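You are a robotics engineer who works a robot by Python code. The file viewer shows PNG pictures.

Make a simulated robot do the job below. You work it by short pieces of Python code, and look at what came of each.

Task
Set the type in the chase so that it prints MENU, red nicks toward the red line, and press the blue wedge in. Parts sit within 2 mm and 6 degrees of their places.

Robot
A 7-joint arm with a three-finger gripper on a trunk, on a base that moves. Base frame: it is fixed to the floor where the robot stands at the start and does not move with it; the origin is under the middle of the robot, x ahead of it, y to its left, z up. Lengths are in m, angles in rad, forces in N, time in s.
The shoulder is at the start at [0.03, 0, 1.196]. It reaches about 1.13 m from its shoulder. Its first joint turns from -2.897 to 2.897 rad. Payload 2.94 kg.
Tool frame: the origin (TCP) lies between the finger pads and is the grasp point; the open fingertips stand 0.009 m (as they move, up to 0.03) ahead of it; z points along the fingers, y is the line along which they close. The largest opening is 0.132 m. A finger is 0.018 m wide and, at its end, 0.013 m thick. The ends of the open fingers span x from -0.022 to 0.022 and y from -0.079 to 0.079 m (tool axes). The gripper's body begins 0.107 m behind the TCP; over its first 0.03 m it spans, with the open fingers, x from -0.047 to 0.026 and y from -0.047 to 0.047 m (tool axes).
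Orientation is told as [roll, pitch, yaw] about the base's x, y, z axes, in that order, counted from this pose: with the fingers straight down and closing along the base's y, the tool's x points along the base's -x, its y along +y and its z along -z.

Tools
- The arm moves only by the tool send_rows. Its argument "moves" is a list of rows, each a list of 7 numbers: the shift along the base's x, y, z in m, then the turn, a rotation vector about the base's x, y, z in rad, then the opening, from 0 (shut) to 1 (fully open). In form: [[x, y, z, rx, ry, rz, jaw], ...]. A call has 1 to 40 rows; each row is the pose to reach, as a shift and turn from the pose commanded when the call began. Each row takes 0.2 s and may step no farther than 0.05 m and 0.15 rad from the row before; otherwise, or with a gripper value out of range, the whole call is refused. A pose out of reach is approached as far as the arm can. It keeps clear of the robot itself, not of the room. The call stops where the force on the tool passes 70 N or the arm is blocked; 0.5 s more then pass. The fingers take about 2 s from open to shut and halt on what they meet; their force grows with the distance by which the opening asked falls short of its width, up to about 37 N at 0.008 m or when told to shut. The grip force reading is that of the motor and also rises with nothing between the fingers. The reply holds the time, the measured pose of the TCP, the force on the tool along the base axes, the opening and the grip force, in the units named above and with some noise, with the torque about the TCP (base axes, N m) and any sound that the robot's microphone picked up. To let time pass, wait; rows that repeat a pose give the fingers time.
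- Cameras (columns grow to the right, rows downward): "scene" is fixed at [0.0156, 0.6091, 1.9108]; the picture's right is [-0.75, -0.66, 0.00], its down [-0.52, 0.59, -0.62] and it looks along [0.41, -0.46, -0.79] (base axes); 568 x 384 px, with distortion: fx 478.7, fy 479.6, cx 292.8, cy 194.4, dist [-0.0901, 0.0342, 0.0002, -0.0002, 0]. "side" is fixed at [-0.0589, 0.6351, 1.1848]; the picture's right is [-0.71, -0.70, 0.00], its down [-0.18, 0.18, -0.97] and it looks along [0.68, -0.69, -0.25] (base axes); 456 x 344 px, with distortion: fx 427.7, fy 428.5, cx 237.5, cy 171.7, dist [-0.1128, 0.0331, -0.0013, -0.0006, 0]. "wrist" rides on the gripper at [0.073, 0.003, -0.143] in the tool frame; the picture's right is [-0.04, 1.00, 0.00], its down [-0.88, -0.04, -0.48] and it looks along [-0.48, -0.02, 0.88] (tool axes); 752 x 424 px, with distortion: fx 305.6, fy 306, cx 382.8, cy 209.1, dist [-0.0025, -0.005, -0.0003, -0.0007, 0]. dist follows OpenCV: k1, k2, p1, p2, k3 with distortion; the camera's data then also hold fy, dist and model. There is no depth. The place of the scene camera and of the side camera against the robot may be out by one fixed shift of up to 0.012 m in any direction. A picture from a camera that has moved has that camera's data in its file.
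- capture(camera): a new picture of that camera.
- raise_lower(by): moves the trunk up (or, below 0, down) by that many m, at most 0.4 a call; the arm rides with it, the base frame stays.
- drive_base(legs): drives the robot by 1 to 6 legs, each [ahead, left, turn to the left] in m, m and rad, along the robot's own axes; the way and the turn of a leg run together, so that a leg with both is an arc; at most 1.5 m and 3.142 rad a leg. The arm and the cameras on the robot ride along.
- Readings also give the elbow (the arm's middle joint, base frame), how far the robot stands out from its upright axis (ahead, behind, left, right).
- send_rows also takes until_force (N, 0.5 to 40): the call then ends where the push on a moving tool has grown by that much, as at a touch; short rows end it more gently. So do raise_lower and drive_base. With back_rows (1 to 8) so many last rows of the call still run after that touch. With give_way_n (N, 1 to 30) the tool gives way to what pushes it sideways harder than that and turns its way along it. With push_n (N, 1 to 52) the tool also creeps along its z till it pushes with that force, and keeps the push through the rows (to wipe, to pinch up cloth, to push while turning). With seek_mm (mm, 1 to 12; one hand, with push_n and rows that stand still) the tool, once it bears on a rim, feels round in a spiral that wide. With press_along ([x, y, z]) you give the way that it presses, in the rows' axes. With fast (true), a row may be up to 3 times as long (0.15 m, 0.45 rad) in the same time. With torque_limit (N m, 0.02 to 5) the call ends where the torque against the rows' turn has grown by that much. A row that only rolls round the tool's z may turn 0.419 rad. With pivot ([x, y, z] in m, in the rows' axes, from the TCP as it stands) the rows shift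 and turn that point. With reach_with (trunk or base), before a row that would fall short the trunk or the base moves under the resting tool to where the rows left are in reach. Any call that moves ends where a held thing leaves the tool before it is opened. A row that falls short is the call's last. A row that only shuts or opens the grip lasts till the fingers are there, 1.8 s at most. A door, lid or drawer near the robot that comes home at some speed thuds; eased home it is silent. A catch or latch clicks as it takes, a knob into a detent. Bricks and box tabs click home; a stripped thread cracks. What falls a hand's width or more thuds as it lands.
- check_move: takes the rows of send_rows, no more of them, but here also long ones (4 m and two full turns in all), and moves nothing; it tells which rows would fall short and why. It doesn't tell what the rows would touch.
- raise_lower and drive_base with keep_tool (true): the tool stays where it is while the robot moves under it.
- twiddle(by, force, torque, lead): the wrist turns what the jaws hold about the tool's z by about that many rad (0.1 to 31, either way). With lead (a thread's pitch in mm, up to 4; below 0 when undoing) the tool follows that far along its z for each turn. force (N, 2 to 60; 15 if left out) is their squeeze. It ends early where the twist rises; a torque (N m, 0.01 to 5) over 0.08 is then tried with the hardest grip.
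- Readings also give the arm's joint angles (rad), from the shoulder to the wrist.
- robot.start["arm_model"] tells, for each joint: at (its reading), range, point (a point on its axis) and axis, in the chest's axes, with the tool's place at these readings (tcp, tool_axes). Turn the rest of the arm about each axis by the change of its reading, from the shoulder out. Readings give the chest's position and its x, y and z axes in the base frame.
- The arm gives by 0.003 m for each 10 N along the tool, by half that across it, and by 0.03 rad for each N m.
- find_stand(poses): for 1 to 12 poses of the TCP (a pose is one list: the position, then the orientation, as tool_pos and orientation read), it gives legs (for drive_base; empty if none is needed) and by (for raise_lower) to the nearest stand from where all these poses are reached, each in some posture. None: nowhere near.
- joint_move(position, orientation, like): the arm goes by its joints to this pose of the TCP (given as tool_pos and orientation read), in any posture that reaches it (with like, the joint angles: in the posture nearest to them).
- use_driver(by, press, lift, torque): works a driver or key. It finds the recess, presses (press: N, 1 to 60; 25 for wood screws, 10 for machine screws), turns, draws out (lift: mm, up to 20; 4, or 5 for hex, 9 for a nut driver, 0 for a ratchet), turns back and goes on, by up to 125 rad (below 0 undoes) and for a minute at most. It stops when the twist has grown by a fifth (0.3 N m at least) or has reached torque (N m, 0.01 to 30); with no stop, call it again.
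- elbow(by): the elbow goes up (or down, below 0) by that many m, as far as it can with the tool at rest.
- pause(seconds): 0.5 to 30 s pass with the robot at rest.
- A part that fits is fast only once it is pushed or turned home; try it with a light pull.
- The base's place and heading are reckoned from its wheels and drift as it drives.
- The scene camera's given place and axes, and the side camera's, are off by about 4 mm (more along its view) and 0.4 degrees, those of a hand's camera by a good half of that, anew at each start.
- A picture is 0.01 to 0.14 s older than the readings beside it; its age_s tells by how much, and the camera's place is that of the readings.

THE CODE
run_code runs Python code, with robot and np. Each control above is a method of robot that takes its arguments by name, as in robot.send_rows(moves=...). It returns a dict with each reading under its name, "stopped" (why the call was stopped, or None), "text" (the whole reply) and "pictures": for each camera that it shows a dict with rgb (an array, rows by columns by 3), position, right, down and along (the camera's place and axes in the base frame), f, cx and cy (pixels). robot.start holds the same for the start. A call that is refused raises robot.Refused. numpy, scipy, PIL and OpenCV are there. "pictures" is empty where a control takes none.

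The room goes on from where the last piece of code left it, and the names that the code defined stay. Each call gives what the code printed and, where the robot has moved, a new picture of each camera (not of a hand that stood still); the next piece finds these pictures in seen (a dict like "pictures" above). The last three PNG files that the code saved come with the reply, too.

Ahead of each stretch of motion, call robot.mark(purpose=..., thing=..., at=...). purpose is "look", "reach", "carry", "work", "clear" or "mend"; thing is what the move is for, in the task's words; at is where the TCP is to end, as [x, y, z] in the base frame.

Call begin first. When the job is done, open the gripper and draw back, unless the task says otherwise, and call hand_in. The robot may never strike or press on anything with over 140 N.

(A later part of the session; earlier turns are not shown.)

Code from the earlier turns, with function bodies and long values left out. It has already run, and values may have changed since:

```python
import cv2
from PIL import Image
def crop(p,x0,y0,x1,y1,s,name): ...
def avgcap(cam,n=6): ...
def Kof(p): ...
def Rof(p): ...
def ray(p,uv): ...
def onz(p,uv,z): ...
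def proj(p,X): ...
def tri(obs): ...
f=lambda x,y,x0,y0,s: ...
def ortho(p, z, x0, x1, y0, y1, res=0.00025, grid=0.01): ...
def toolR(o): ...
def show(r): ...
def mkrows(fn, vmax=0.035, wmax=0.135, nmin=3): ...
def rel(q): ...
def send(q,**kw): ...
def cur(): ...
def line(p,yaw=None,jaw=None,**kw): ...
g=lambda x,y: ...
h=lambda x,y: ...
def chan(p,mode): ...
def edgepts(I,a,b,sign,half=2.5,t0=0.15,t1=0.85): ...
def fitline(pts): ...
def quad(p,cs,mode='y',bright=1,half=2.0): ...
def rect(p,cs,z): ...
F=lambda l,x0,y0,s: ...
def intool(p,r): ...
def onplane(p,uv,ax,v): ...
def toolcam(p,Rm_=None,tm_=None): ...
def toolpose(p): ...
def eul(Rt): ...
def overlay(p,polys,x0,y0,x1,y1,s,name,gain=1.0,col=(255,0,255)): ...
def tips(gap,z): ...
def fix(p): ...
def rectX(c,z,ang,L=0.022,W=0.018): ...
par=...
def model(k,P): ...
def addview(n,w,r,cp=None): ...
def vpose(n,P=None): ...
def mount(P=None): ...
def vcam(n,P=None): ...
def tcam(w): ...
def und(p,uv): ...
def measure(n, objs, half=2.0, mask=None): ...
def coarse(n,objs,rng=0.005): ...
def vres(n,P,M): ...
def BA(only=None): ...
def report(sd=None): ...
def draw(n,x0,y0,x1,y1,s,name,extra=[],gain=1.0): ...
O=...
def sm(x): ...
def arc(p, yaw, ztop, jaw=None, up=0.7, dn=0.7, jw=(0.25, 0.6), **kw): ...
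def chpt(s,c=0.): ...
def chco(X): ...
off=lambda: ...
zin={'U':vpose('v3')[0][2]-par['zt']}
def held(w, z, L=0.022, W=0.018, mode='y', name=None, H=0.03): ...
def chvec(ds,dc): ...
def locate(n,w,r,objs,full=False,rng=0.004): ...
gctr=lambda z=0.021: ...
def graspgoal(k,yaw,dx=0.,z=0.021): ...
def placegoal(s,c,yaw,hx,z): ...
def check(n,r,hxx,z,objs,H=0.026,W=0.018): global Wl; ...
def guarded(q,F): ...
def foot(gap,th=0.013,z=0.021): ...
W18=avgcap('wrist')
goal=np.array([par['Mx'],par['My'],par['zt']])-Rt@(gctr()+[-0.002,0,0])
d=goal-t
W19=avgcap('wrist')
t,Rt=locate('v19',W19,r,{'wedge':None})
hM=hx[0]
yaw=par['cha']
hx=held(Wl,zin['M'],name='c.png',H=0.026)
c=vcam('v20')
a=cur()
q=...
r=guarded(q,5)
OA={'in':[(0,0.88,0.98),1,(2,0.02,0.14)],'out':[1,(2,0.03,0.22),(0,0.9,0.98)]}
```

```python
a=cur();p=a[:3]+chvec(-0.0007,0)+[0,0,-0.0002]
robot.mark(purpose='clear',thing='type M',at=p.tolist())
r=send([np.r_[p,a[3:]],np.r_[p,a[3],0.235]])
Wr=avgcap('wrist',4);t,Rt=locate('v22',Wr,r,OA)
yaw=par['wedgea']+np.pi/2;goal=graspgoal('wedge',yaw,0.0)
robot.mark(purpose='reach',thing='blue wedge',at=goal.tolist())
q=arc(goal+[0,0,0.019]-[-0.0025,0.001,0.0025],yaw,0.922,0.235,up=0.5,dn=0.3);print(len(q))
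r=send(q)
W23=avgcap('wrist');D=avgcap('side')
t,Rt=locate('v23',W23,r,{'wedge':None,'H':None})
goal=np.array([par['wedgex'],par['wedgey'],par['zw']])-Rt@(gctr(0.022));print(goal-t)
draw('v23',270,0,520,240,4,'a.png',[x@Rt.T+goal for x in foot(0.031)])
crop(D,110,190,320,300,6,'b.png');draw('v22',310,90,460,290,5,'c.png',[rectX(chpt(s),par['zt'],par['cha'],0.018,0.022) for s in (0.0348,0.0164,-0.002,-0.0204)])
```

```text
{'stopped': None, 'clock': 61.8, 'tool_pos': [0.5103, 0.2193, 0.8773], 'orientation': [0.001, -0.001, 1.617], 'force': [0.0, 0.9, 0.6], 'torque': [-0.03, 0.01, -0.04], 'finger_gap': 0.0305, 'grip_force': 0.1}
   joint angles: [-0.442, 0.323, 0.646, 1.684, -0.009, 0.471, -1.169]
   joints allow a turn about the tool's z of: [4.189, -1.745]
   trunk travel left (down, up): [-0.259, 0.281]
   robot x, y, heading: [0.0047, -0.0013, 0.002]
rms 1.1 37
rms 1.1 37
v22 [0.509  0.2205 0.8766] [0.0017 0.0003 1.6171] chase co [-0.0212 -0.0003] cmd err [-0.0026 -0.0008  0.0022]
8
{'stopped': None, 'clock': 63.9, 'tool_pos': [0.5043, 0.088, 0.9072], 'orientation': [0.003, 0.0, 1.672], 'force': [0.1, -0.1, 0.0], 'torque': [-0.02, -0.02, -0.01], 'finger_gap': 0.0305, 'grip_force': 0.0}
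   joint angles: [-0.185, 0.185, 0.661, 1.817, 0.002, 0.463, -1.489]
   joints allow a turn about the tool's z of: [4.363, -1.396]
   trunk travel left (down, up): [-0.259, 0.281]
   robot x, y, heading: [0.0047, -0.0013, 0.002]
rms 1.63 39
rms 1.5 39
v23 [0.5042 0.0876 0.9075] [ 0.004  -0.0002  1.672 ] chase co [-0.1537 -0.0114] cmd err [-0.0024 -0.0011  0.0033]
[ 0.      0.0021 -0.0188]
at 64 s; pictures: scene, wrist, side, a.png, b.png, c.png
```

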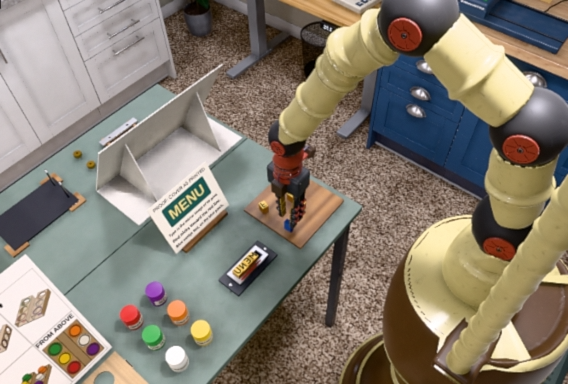

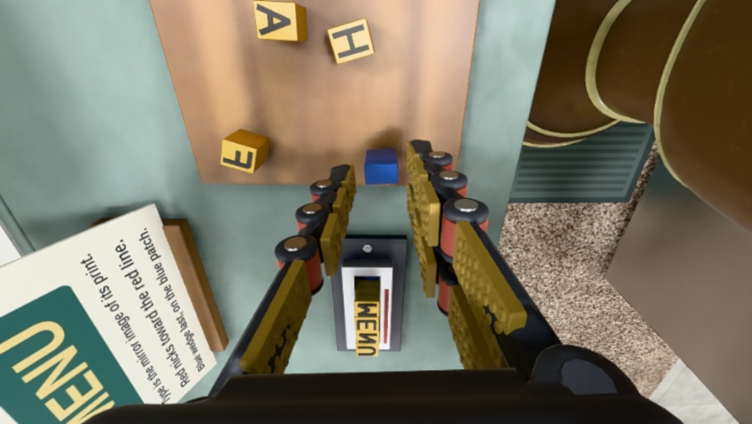

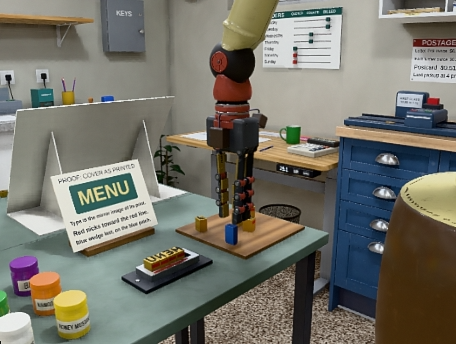

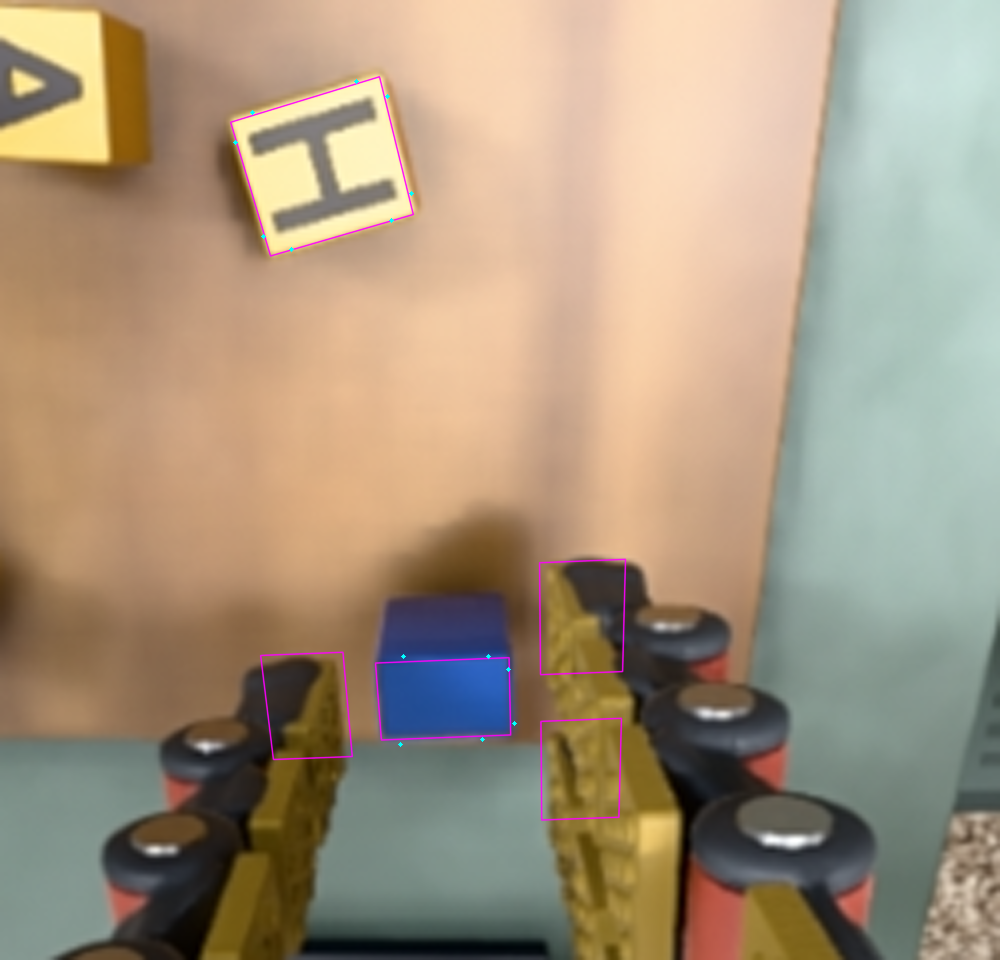

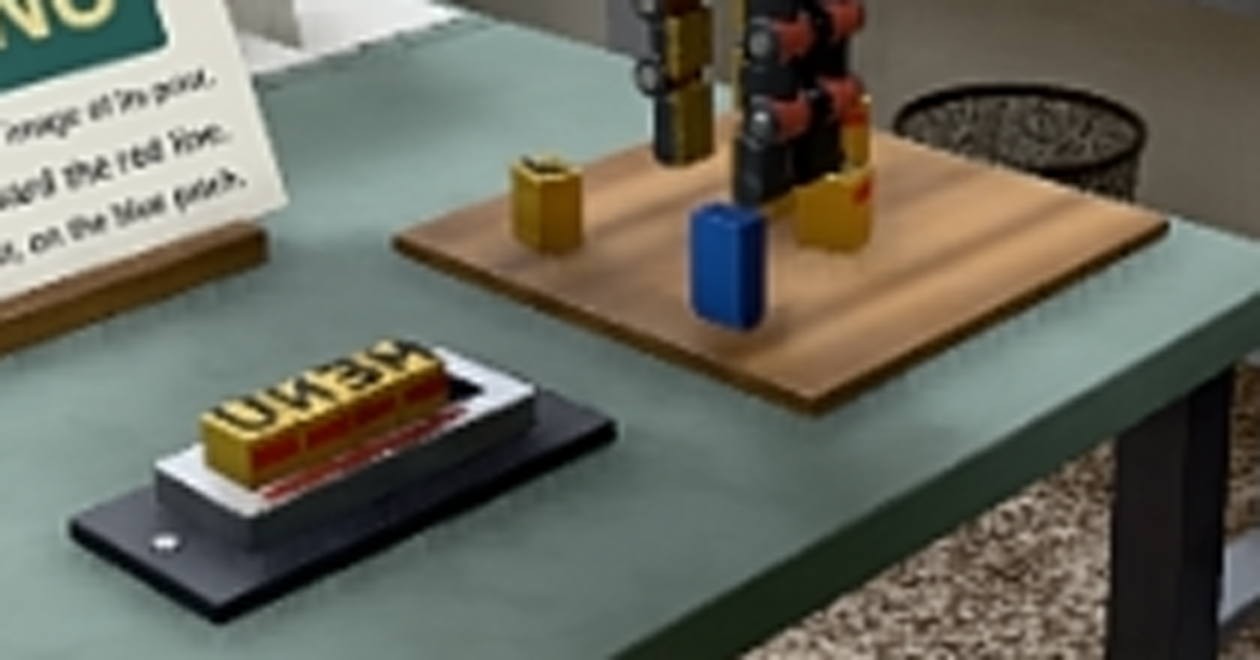

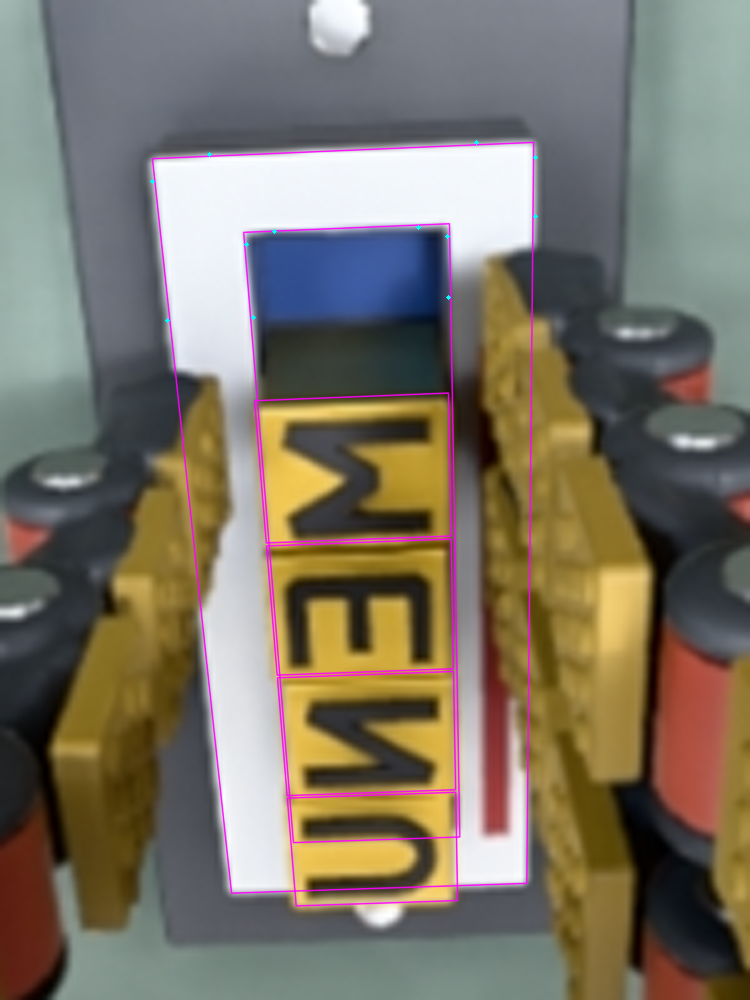

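```python
c=tcam(W19)
print([onplane(c,f(*uv,340,135,11),2,0.030)[0].round(4) for uv in [(660,75),(668,548),(225,333)]])
d=goal-t+[0,0,-0.0003]
robot.mark(purpose='reach',thing='blue wedge',at=goal.tolist())
a=cur()
q=[np.r_[a[:3]+d*[u,u,w],a[3:]] for u,w in [(0.5,0.12),(1,0.36),(1,0.64),(1,0.88),(1,1)]]
r=send(q)
W24=avgcap('wrist')
t,Rt=locate('v24',W24,r,{'wedge':None,'H':None})
zin['w']=t[2]-par['zw'];print(zin)
hx=held(W24,zin['w'],W=0.014,mode='b',name='a.png',H=0.036)
print((np.array([par['wedgex'],par['wedgey'],par['zw']])-t)@Rt)
```

```text
[np.float64(0.0207), np.float64(-0.0062), np.float64(0.0075)]
{'stopped': None, 'clock': 65.2, 'tool_pos': [0.5062, 0.0889, 0.889], 'orientation': [0.003, 0.0, 1.672], 'force': [0.5, 0.0, -0.8], 'torque': [0.03, -0.02, 0.02], 'finger_gap': 0.0305, 'grip_force': 0.1}
   joint angles: [-0.188, 0.22, 0.681, 1.799, 0.0, 0.428, -1.484]
   joints allow a turn about the tool's z of: [4.363, -1.396]
   trunk travel left (down, up): [-0.259, 0.281]
   robot x, y, heading: [0.0047, -0.0013, 0.002]
rms 1.77 41
rms 1.84 41
v24 [0.5046 0.0892 0.8893] [ 0.0037 -0.0016  1.668 ] chase co [-0.1522 -0.0109] cmd err [-0.0021 -0.0016  0.0041]
{'U': np.float64(0.021136141465933345), 'N': np.float64(0.021273909794615076), 'E': np.float64(0.02118243174365031), 'M': np.float64(0.019209832877339905), 'w': np.float64(0.022530651199017315)}
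held edges {0: (np.float64(-0.008000363541410635), np.float64(0.0025997755586771006))} x 0.0
[-0.0019  0.      0.0225]
at 65 s; pictures: scene, wrist, side, a.png
```

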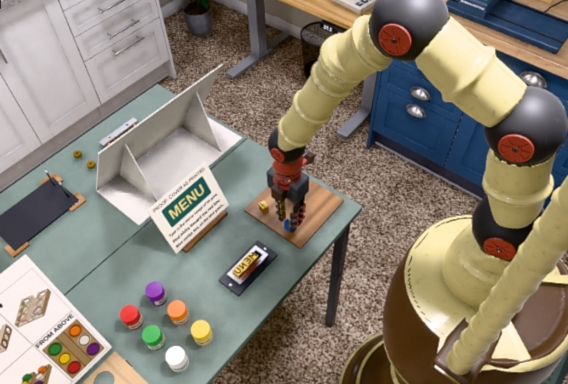

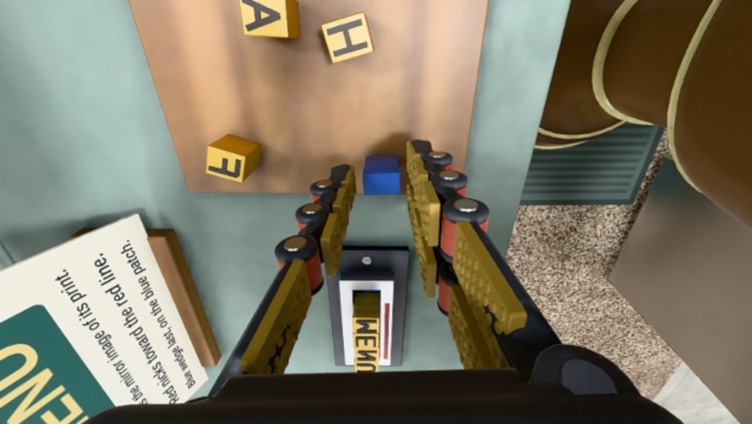

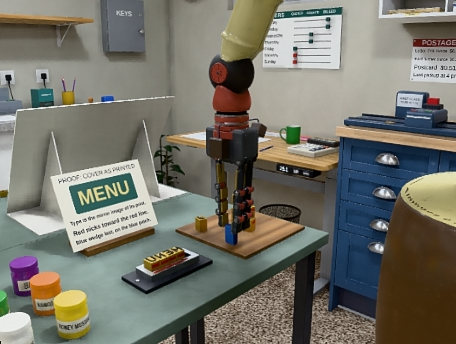

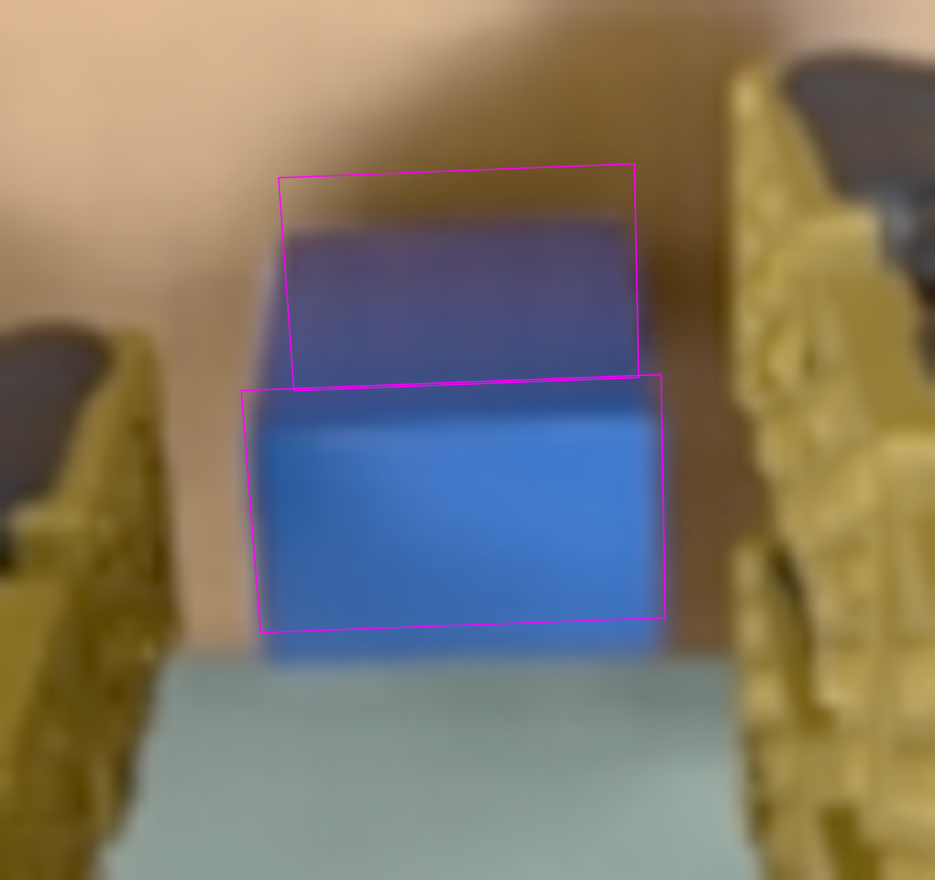

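```python
r=send([np.r_[cur()[:4],0.10]])
W25=avgcap('wrist');hW=-0.0019
a=overlay(tcam(W25),[rectX([hW,gctr()[1]],zin['w']+h,np.pi/2,0.022,0.014) for h in (0,0.036)],340,135,425,215,8,None,1.3)
if 0.019<r['finger_gap']<0.023:
    yaw=par['cha']
    robot.mark(purpose='carry',thing='blue wedge',at=placegoal(-0.0367,0,yaw,hW,0.889).tolist())
    q=arc(placegoal(-0.0375,0,yaw,hW,0.919)-[-0.0025,-0.0008,0.003],yaw,0.93,up=0.5,dn=0.2);print(len(q))
    r=send(q)
    OA={'in':[],'out':[1,(2,0.02,0.1)]}
    Wl=avgcap('wrist');D=avgcap('side');addview('v26',Wl,r)
    b=overlay(tcam(Wl),[rectX([hW,gctr()[1]],zin['w']+h,np.pi/2,0.022,0.014) for h in (0,0.036)],340,135,425,215,8,None,1.3)
    a=np.hstack([a,b])
    overlay(vcam('v26'),[model('in',par),model('out',par)],310,80,460,280,5,'b.png')
    crop(D,110,210,220,300,9,'c.png')
Image.fromarray(a).save('a.png')
```

```text
{'stopped': None, 'clock': 66.4, 'tool_pos': [0.5061, 0.0894, 0.8888], 'orientation': [0.005, 0.0, 1.672], 'force': [0.1, 0.1, 1.1], 'torque': [0.01, 0.02, 0.03], 'finger_gap': 0.0216, 'grip_force': 29.6}
   mean force: [-0.04, -0.08, 0.02]
   joint angles: [-0.19, 0.22, 0.681, 1.798, -0.002, 0.428, -1.48]
   joints allow a turn about the tool's z of: [4.363, -1.396]
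   trunk travel left (down, up): [-0.259, 0.281]
   robot x, y, heading: [0.0047, -0.0013, 0.002]
7
{'stopped': None, 'clock': 68.2, 'tool_pos': [0.5133, 0.202, 0.9177], 'orientation': [0.003, -0.001, 1.622], 'force': [-0.7, -0.1, -0.3], 'torque': [-0.01, 0.0, 0.03], 'finger_gap': 0.0216, 'grip_force': 29.4}
   joint angles: [-0.408, 0.248, 0.621, 1.721, -0.007, 0.539, -1.206]
   joints allow a turn about the tool's z of: [4.189, -1.745]
   trunk travel left (down, up): [-0.259, 0.281]
   robot x, y, heading: [0.0047, -0.0013, 0.002]
at 68 s; pictures: scene, wrist, side, b.png, c.png, a.png
```

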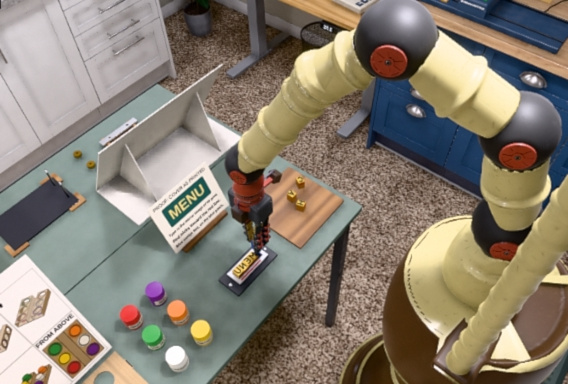

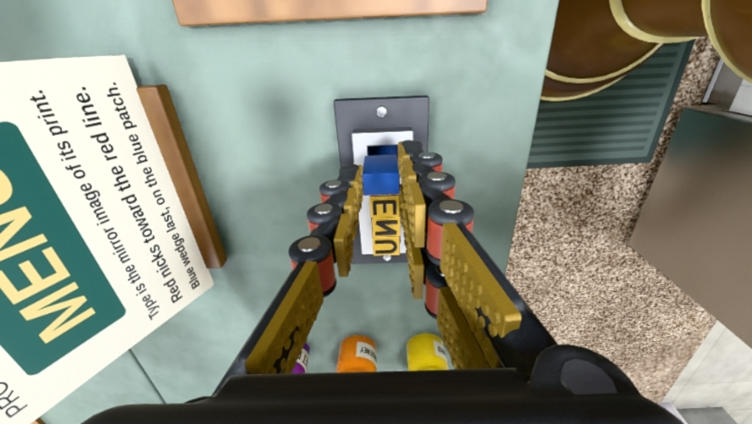

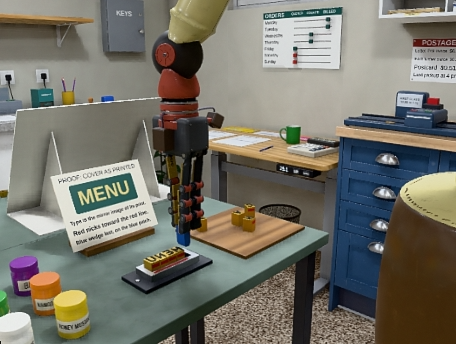

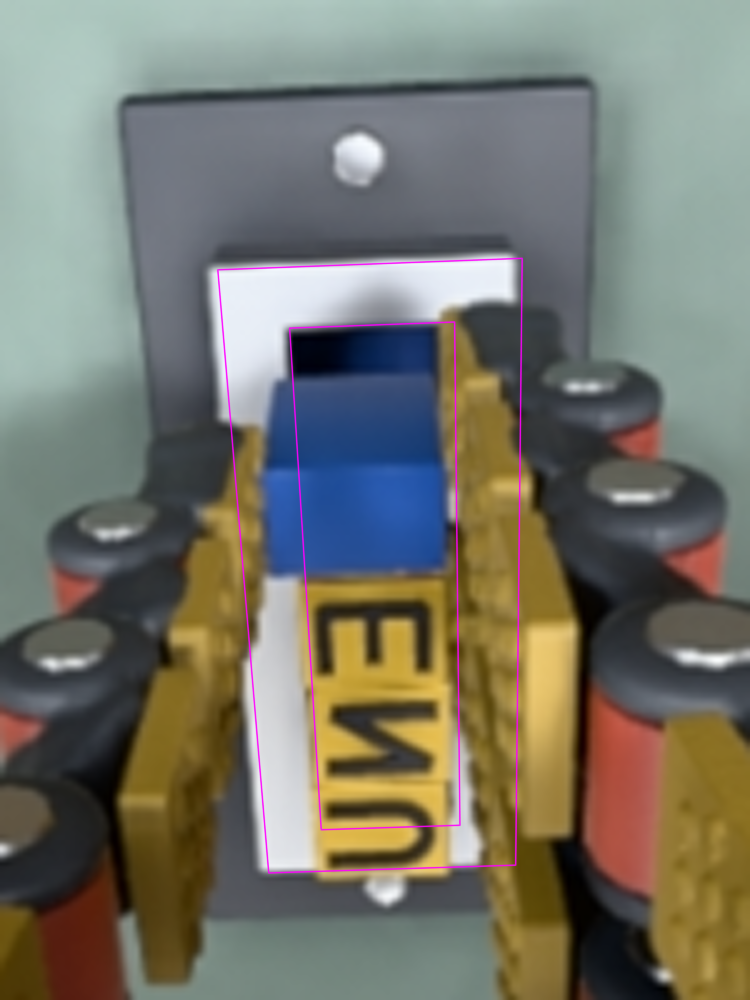

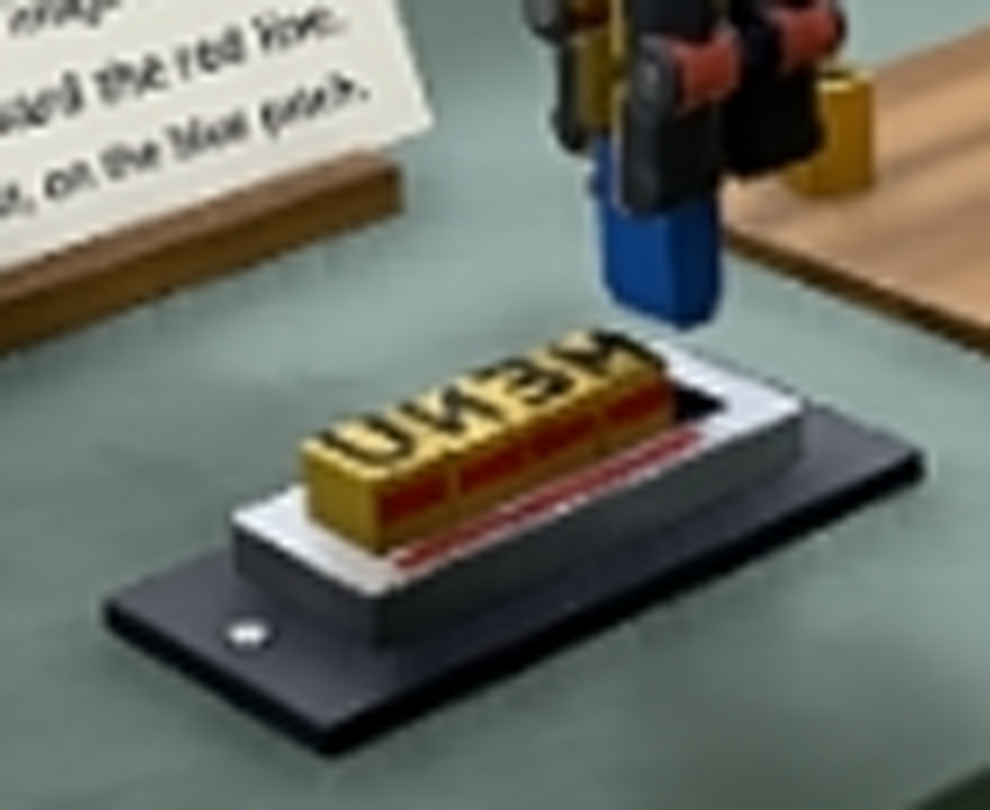

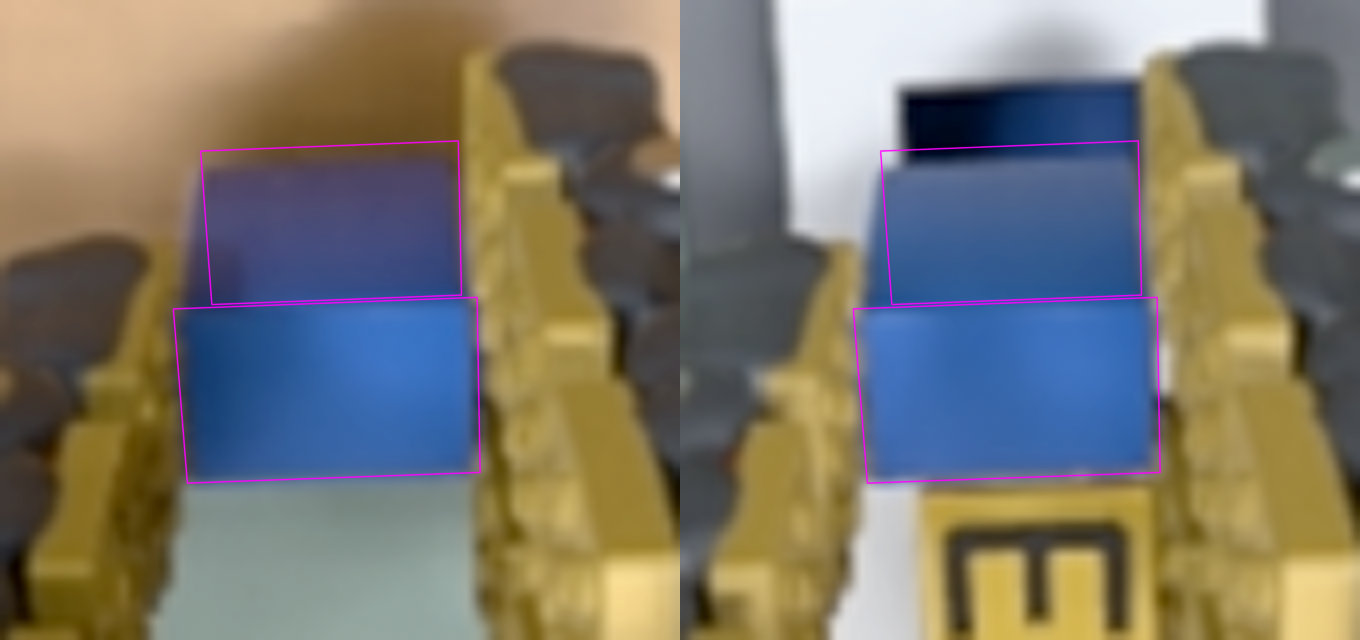

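```python
hW=-0.0021
OW={'in':[(1,0.2,0.9),(2,0.015,0.075)],'out':[1,(2,0.03,0.2),(2,0.7,0.97),(0,0.935,0.99)]}
sc,zt=check('v26',r,hW,zin['w'],OW,H=0.036,W=0.014)
ds,dc=-0.0368-sc[0],0.0-sc[1];print(ds,dc)
assert abs(ds)<0.004 and abs(dc)<0.004
dz=0.8435-(zt-0.036);a=cur();d=chvec(ds,dc)
q=[np.r_[a[:3]+d*u+[0,0,dz*w],a[3:]] for u,w in [(0.5,0.03),(1,0.12),(1,0.35),(1,0.62),(1,0.87),(1,1)]]
r=guarded(q,5)
OW={'in':[(1,0.2,0.9),(2,0.015,0.06)],'out':[1,(2,0.03,0.17),(2,0.8,0.97),(0,0.95,0.99)]}
sc,zt=check('v27',r,hW,zin['w'],OW,H=0.036,W=0.014)
draw('v27',310,90,460,290,5,'a.png')
```

```text
rms 1.06 37
rms 1.06 37
v26 [0.5113 0.2028 0.9181] [0.0043 0.0006 1.622 ] chase co [-0.039   0.0011] cmd err [-0.0011 -0.0003  0.0021]
bottom centre [-0.0369  0.0014] z 0.8595768513930145 top [-0.0369  0.0013] 0.8955773735124402 yaw err 0.00395841598928004
0.00013796042989977497 -0.001364162723906158
{'stopped': None, 'clock': 69.9, 'tool_pos': [0.51, 0.2018, 0.9029], 'orientation': [0.003, -0.001, 1.622], 'force': [0.6, 0.6, 0.0], 'torque': [0.0, 0.01, 0.02], 'finger_gap': 0.0216, 'grip_force': 29.6}
   joint angles: [-0.408, 0.265, 0.637, 1.717, -0.009, 0.506, -1.206]
   joints allow a turn about the tool's z of: [4.189, -1.745]
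   trunk travel left (down, up): [-0.259, 0.281]
   robot x, y, heading: [0.0047, -0.0013, 0.002]
rms 1.1 35
rms 1.1 35
v27 [0.5089 0.2023 0.9029] [ 0.0034 -0.0008  1.6221] chase co [-0.0393 -0.0012] cmd err [-0.0021 -0.0009  0.0029]
bottom centre [-0.0372 -0.0009] z 0.8443372986213501 top [-0.0372 -0.001 ] 0.8803377602244112 yaw err 0.004067457599502999
at 70 s; pictures: scene, wrist, side, b.png, a.png
```

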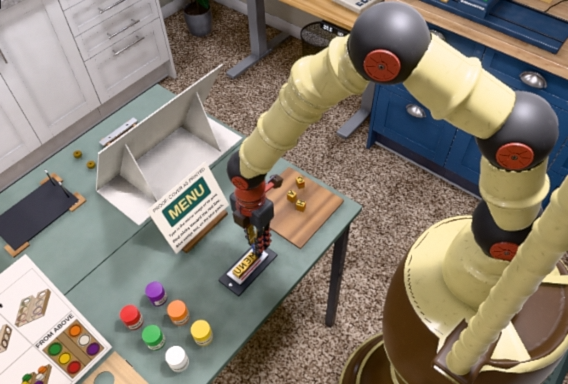

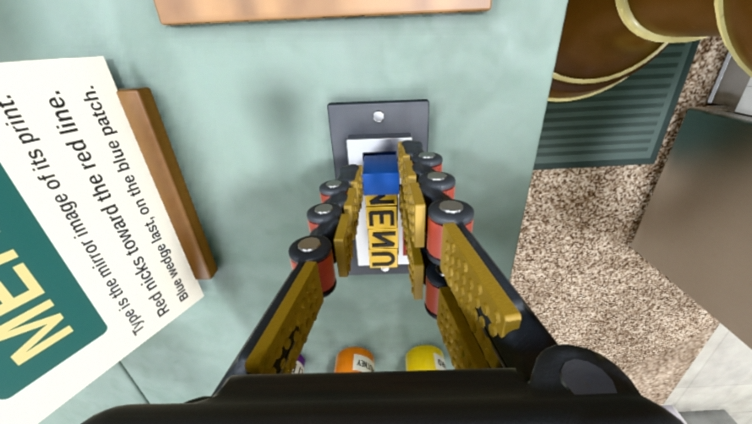

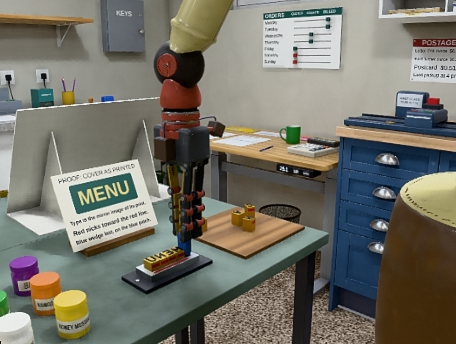

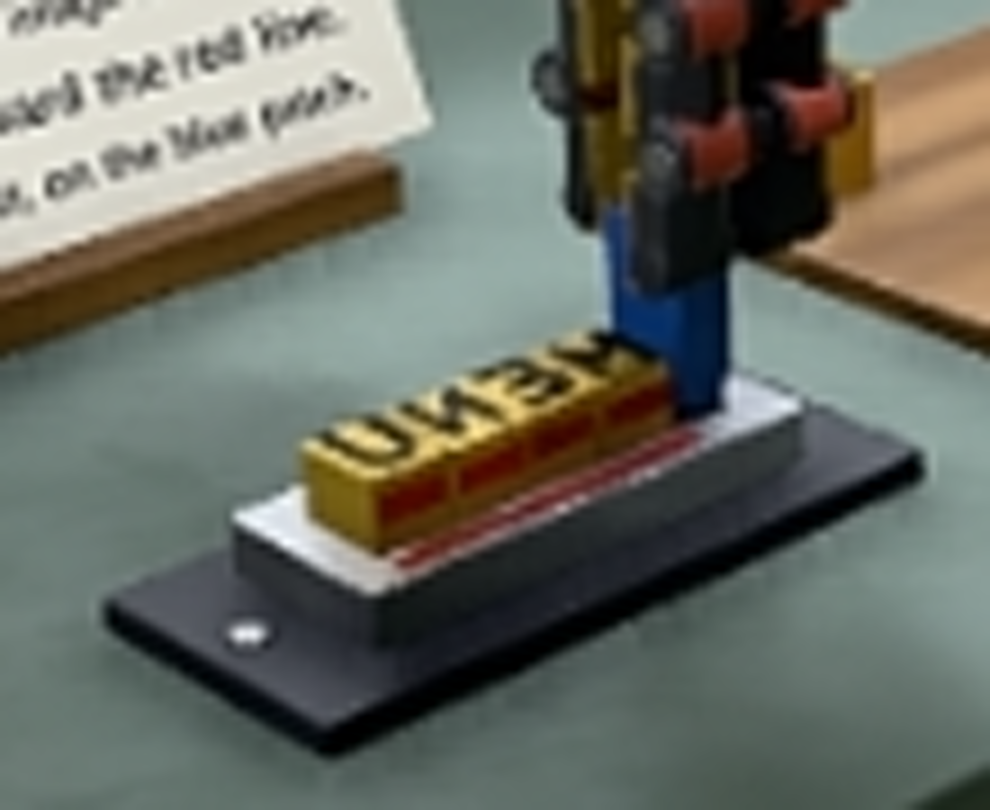

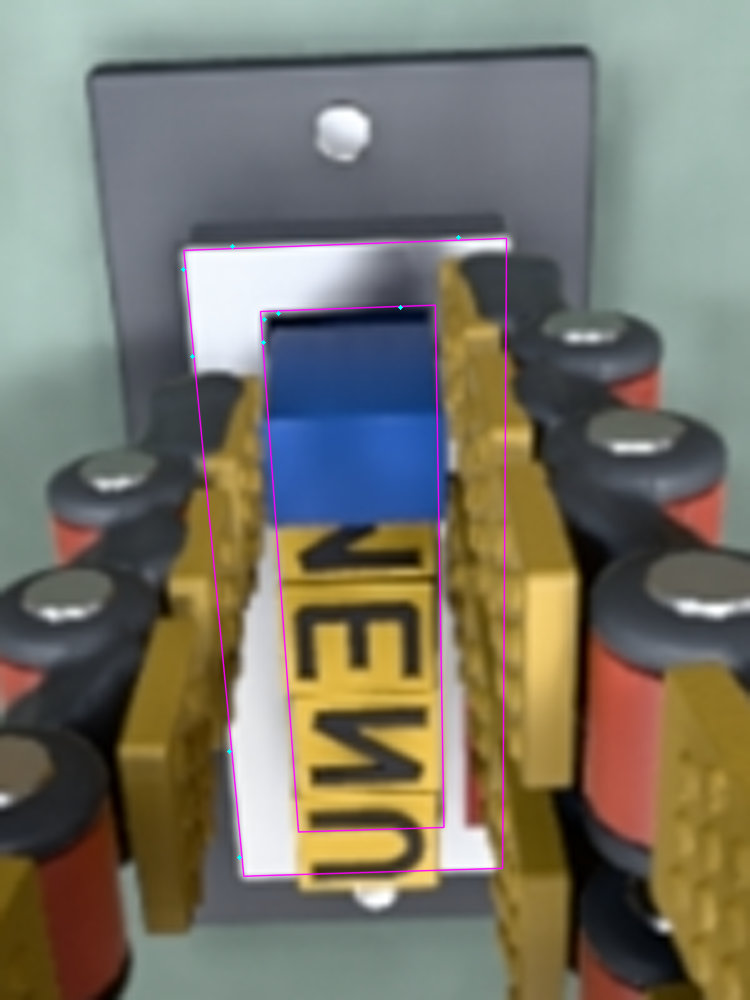

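```python
robot.mark(purpose='work',thing='blue wedge',at=placegoal(-0.0367,0,yaw,hW,0.889).tolist())
a=cur();d=chvec(0.0004,0.0006)
q=[np.r_[a[:3]+d+[0,0,-z],a[3:]] for z in [0.001,0.0025,0.004,0.0055,0.007,0.0085,0.010,0.0112,0.0124,0.0134,0.0144,0.0154,0.0162]]
r=guarded(q,12)
OW={'in':[],'out':[1,(2,0.03,0.15),(2,0.85,0.97),(0,0.96,0.995)]}
sc,zt=check('v28',r,hW,zin['w'],OW,H=0.036,W=0.014)
t,Rt=vpose('v28')
draw('v28',310,90,460,290,5,'a.png',[rectX([hW,gctr()[1]],zin['w'],np.pi/2,0.022,0.014)@Rt.T+t])
```

```text
{'stopped': None, 'clock': 72.8, 'tool_pos': [0.5102, 0.204, 0.8884], 'orientation': [0.003, -0.001, 1.622], 'force': [0.2, -0.9, 4.8], 'torque': [-0.03, -0.03, -0.05], 'finger_gap': 0.0216, 'grip_force': 29.7}
   joint angles: [-0.41, 0.291, 0.649, 1.703, -0.009, 0.483, -1.204]
   joints allow a turn about the tool's z of: [4.189, -1.745]
   trunk travel left (down, up): [-0.259, 0.281]
   robot x, y, heading: [0.0047, -0.0013, 0.002]
   heard: snap
rms 1.13 31
rms 1.1 31
v28 [0.5096 0.2037 0.8874] [0.0041 0.0003 1.6224] chase co [-0.038  -0.0005] cmd err [-0.002   0.0001  0.0037]
bottom centre [-0.0359 -0.0002] z 0.8289108009827004 top [-0.0359 -0.0003] 0.8649113150301837 yaw err 0.004294345294569846
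at 73 s; pictures: scene, wrist, side, b.png, a.png
```

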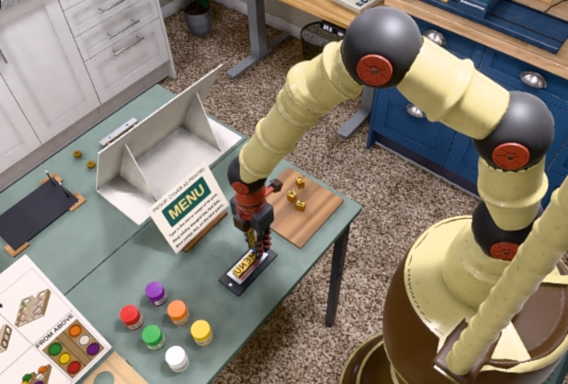

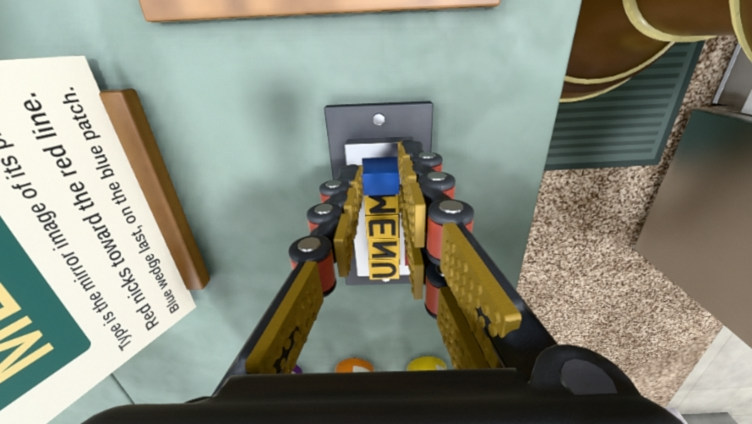

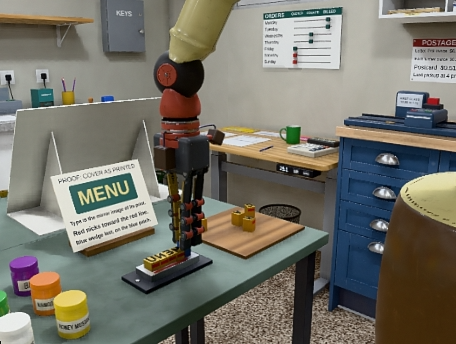

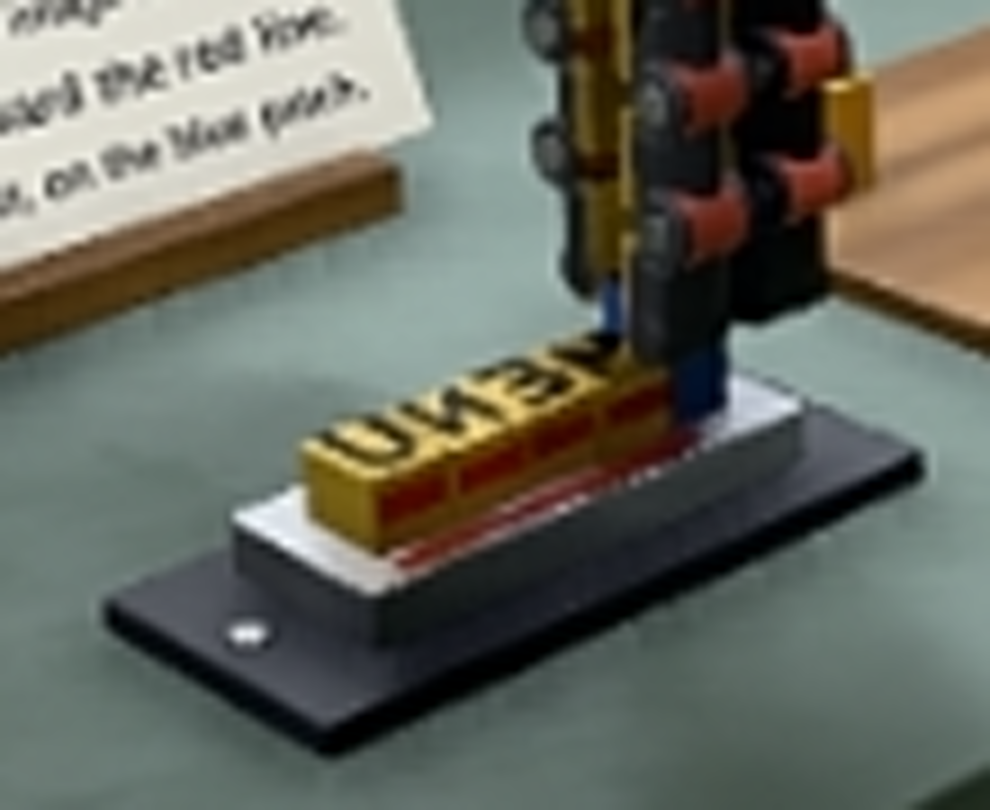

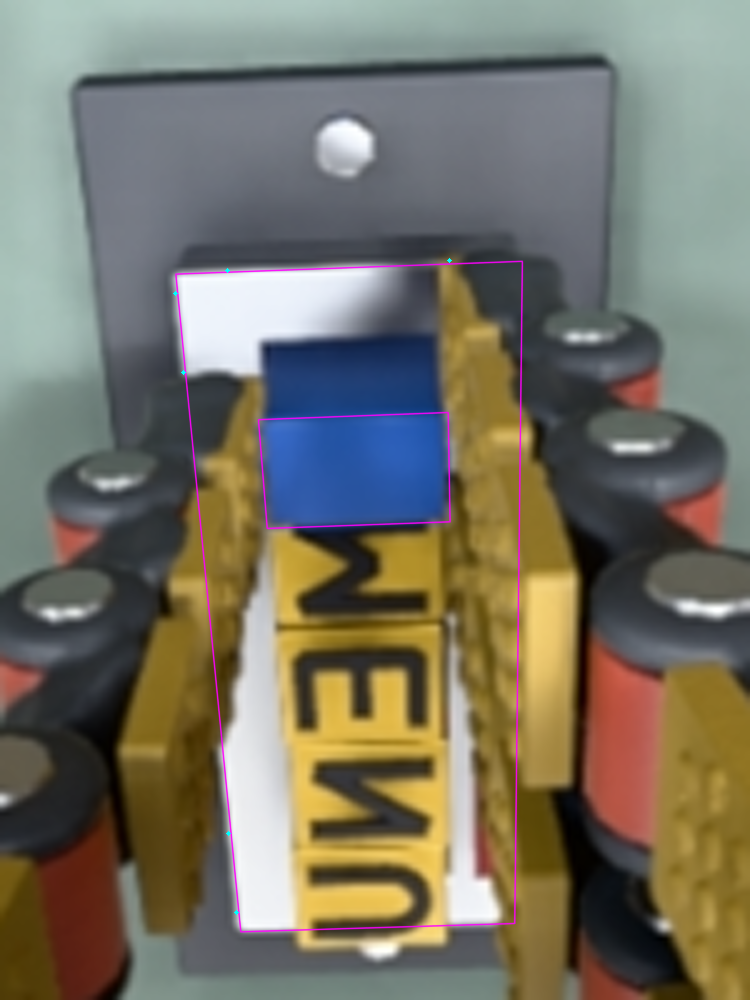

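```python
robot.mark(purpose='work',thing='blue wedge',at=placegoal(-0.0367,0,yaw,hW,0.888).tolist())
a=cur()
r=guarded([np.r_[a[:3]+[0,0,-z],a[3:]] for z in [0.001,0.002,0.0028]],14)
Wp=avgcap('wrist')
b=cur()
r=send([np.r_[b[:3]+(a[:3]+[0,0,0.0024]-b[:3])*u,a[3:]] for u in [0.3,0.6,0.85,1]])
Wq=avgcap('wrist')
Image.fromarray(np.hstack([overlay(w,[],335,120,430,290,5,None) for w in (Wl,Wp,Wq)])).save('a.png')
```

```text
{'stopped': None, 'clock': 73.6, 'tool_pos': [0.5101, 0.204, 0.8884], 'orientation': [0.002, 0.0, 1.622], 'force': [0.2, -4.0, 11.0], 'torque': [-0.09, 0.11, -0.02], 'finger_gap': 0.0216, 'grip_force': 29.7}
   joint angles: [-0.41, 0.295, 0.648, 1.7, -0.01, 0.485, -1.203]
   joints allow a turn about the tool's z of: [4.189, -1.745]
   trunk travel left (down, up): [-0.259, 0.281]
   robot x, y, heading: [0.0047, -0.0013, 0.002]
{'stopped': None, 'clock': 74.6, 'tool_pos': [0.5101, 0.204, 0.8884], 'orientation': [0.002, -0.001, 1.622], 'force': [2.2, -1.2, -1.2], 'torque': [-0.03, -0.04, 0.05], 'finger_gap': 0.0216, 'grip_force': 29.9}
   joint angles: [-0.412, 0.29, 0.649, 1.705, -0.01, 0.483, -1.201]
   joints allow a turn about the tool's z of: [4.189, -1.745]
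   trunk travel left (down, up): [-0.259, 0.281]
   robot x, y, heading: [0.0047, -0.0013, 0.002]
at 75 s; pictures: scene, wrist, side, a.png
```

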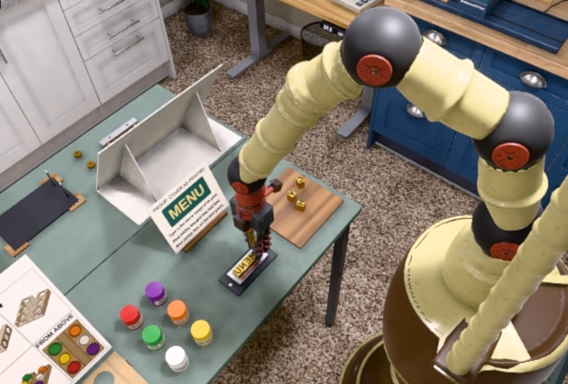

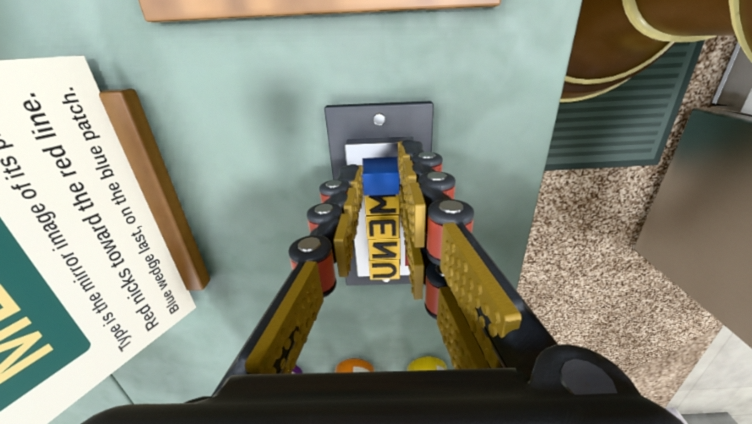

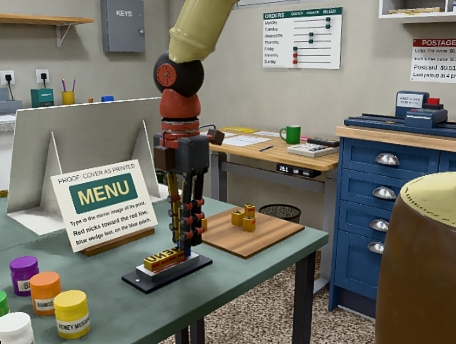

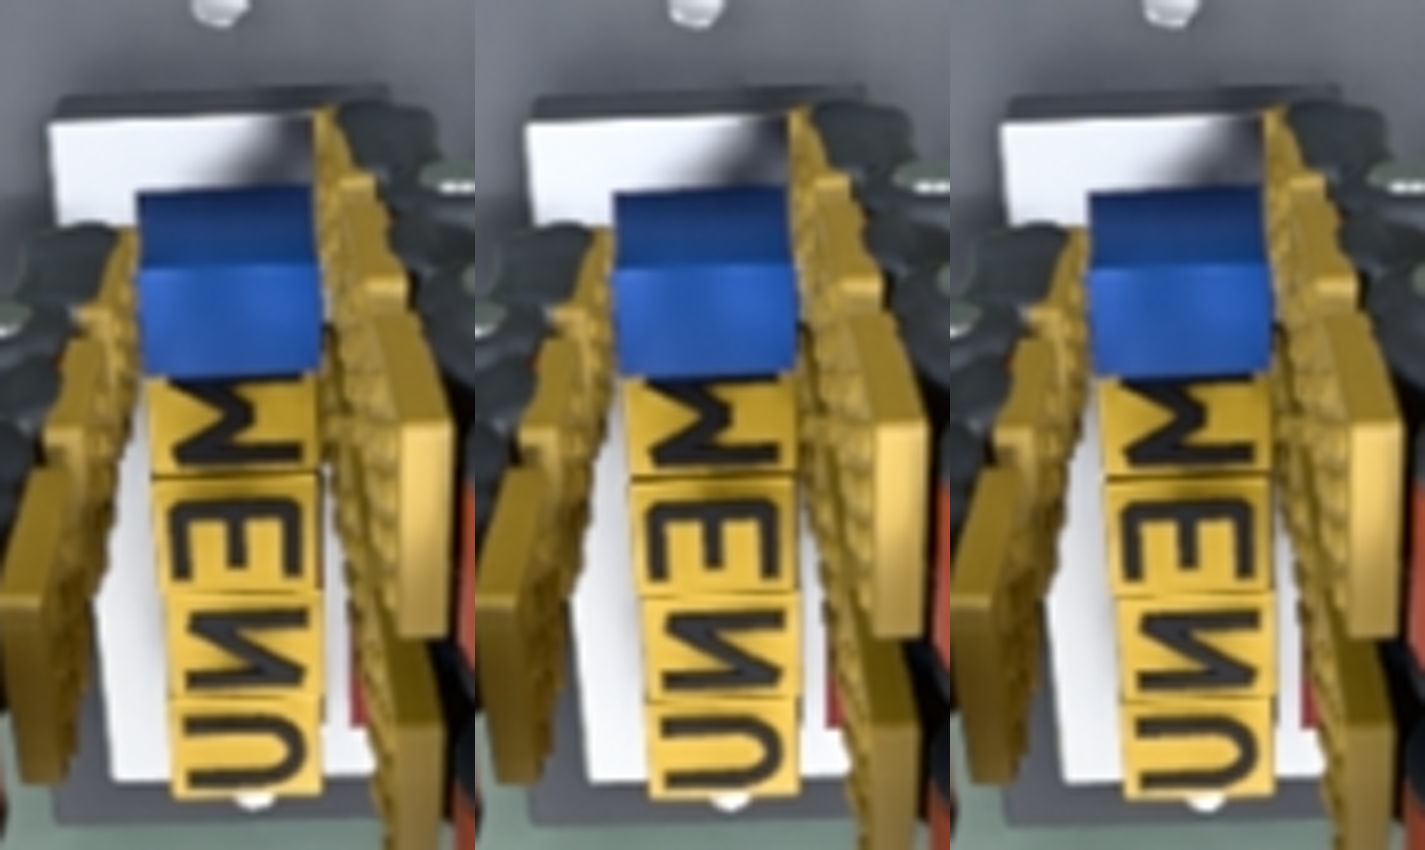

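```python
a=cur()
r=send([np.r_[a[:3]+[0,0,z],a[3:]] for z in [0.0007,0.0013]])
Wq2=avgcap('wrist')
Image.fromarray(np.hstack([overlay(w,[],335,120,430,290,5,None) for w in (Wp,Wq2)])).save('a.png')
print(cv2.phaseCorrelate(chan(Wp,'y')[90:135,310:450],chan(Wq2,'y')[90:135,310:450]))
```

```text
{'stopped': None, 'clock': 75.1, 'tool_pos': [0.5101, 0.204, 0.8884], 'orientation': [0.002, -0.001, 1.622], 'force': [4.5, -2.0, -5.8], 'torque': [0.01, -0.08, -0.04], 'finger_gap': 0.0216, 'grip_force': 29.6}
   joint angles: [-0.412, 0.288, 0.649, 1.707, -0.01, 0.482, -1.199]
   joints allow a turn about the tool's z of: [4.189, -1.745]
   trunk travel left (down, up): [-0.259, 0.281]
   robot x, y, heading: [0.0047, -0.0013, 0.002]
((-0.07206807731223819, 0.45042011519225866), 1.000177753253038)
at 75 s; pictures: scene, wrist, side, a.png
```

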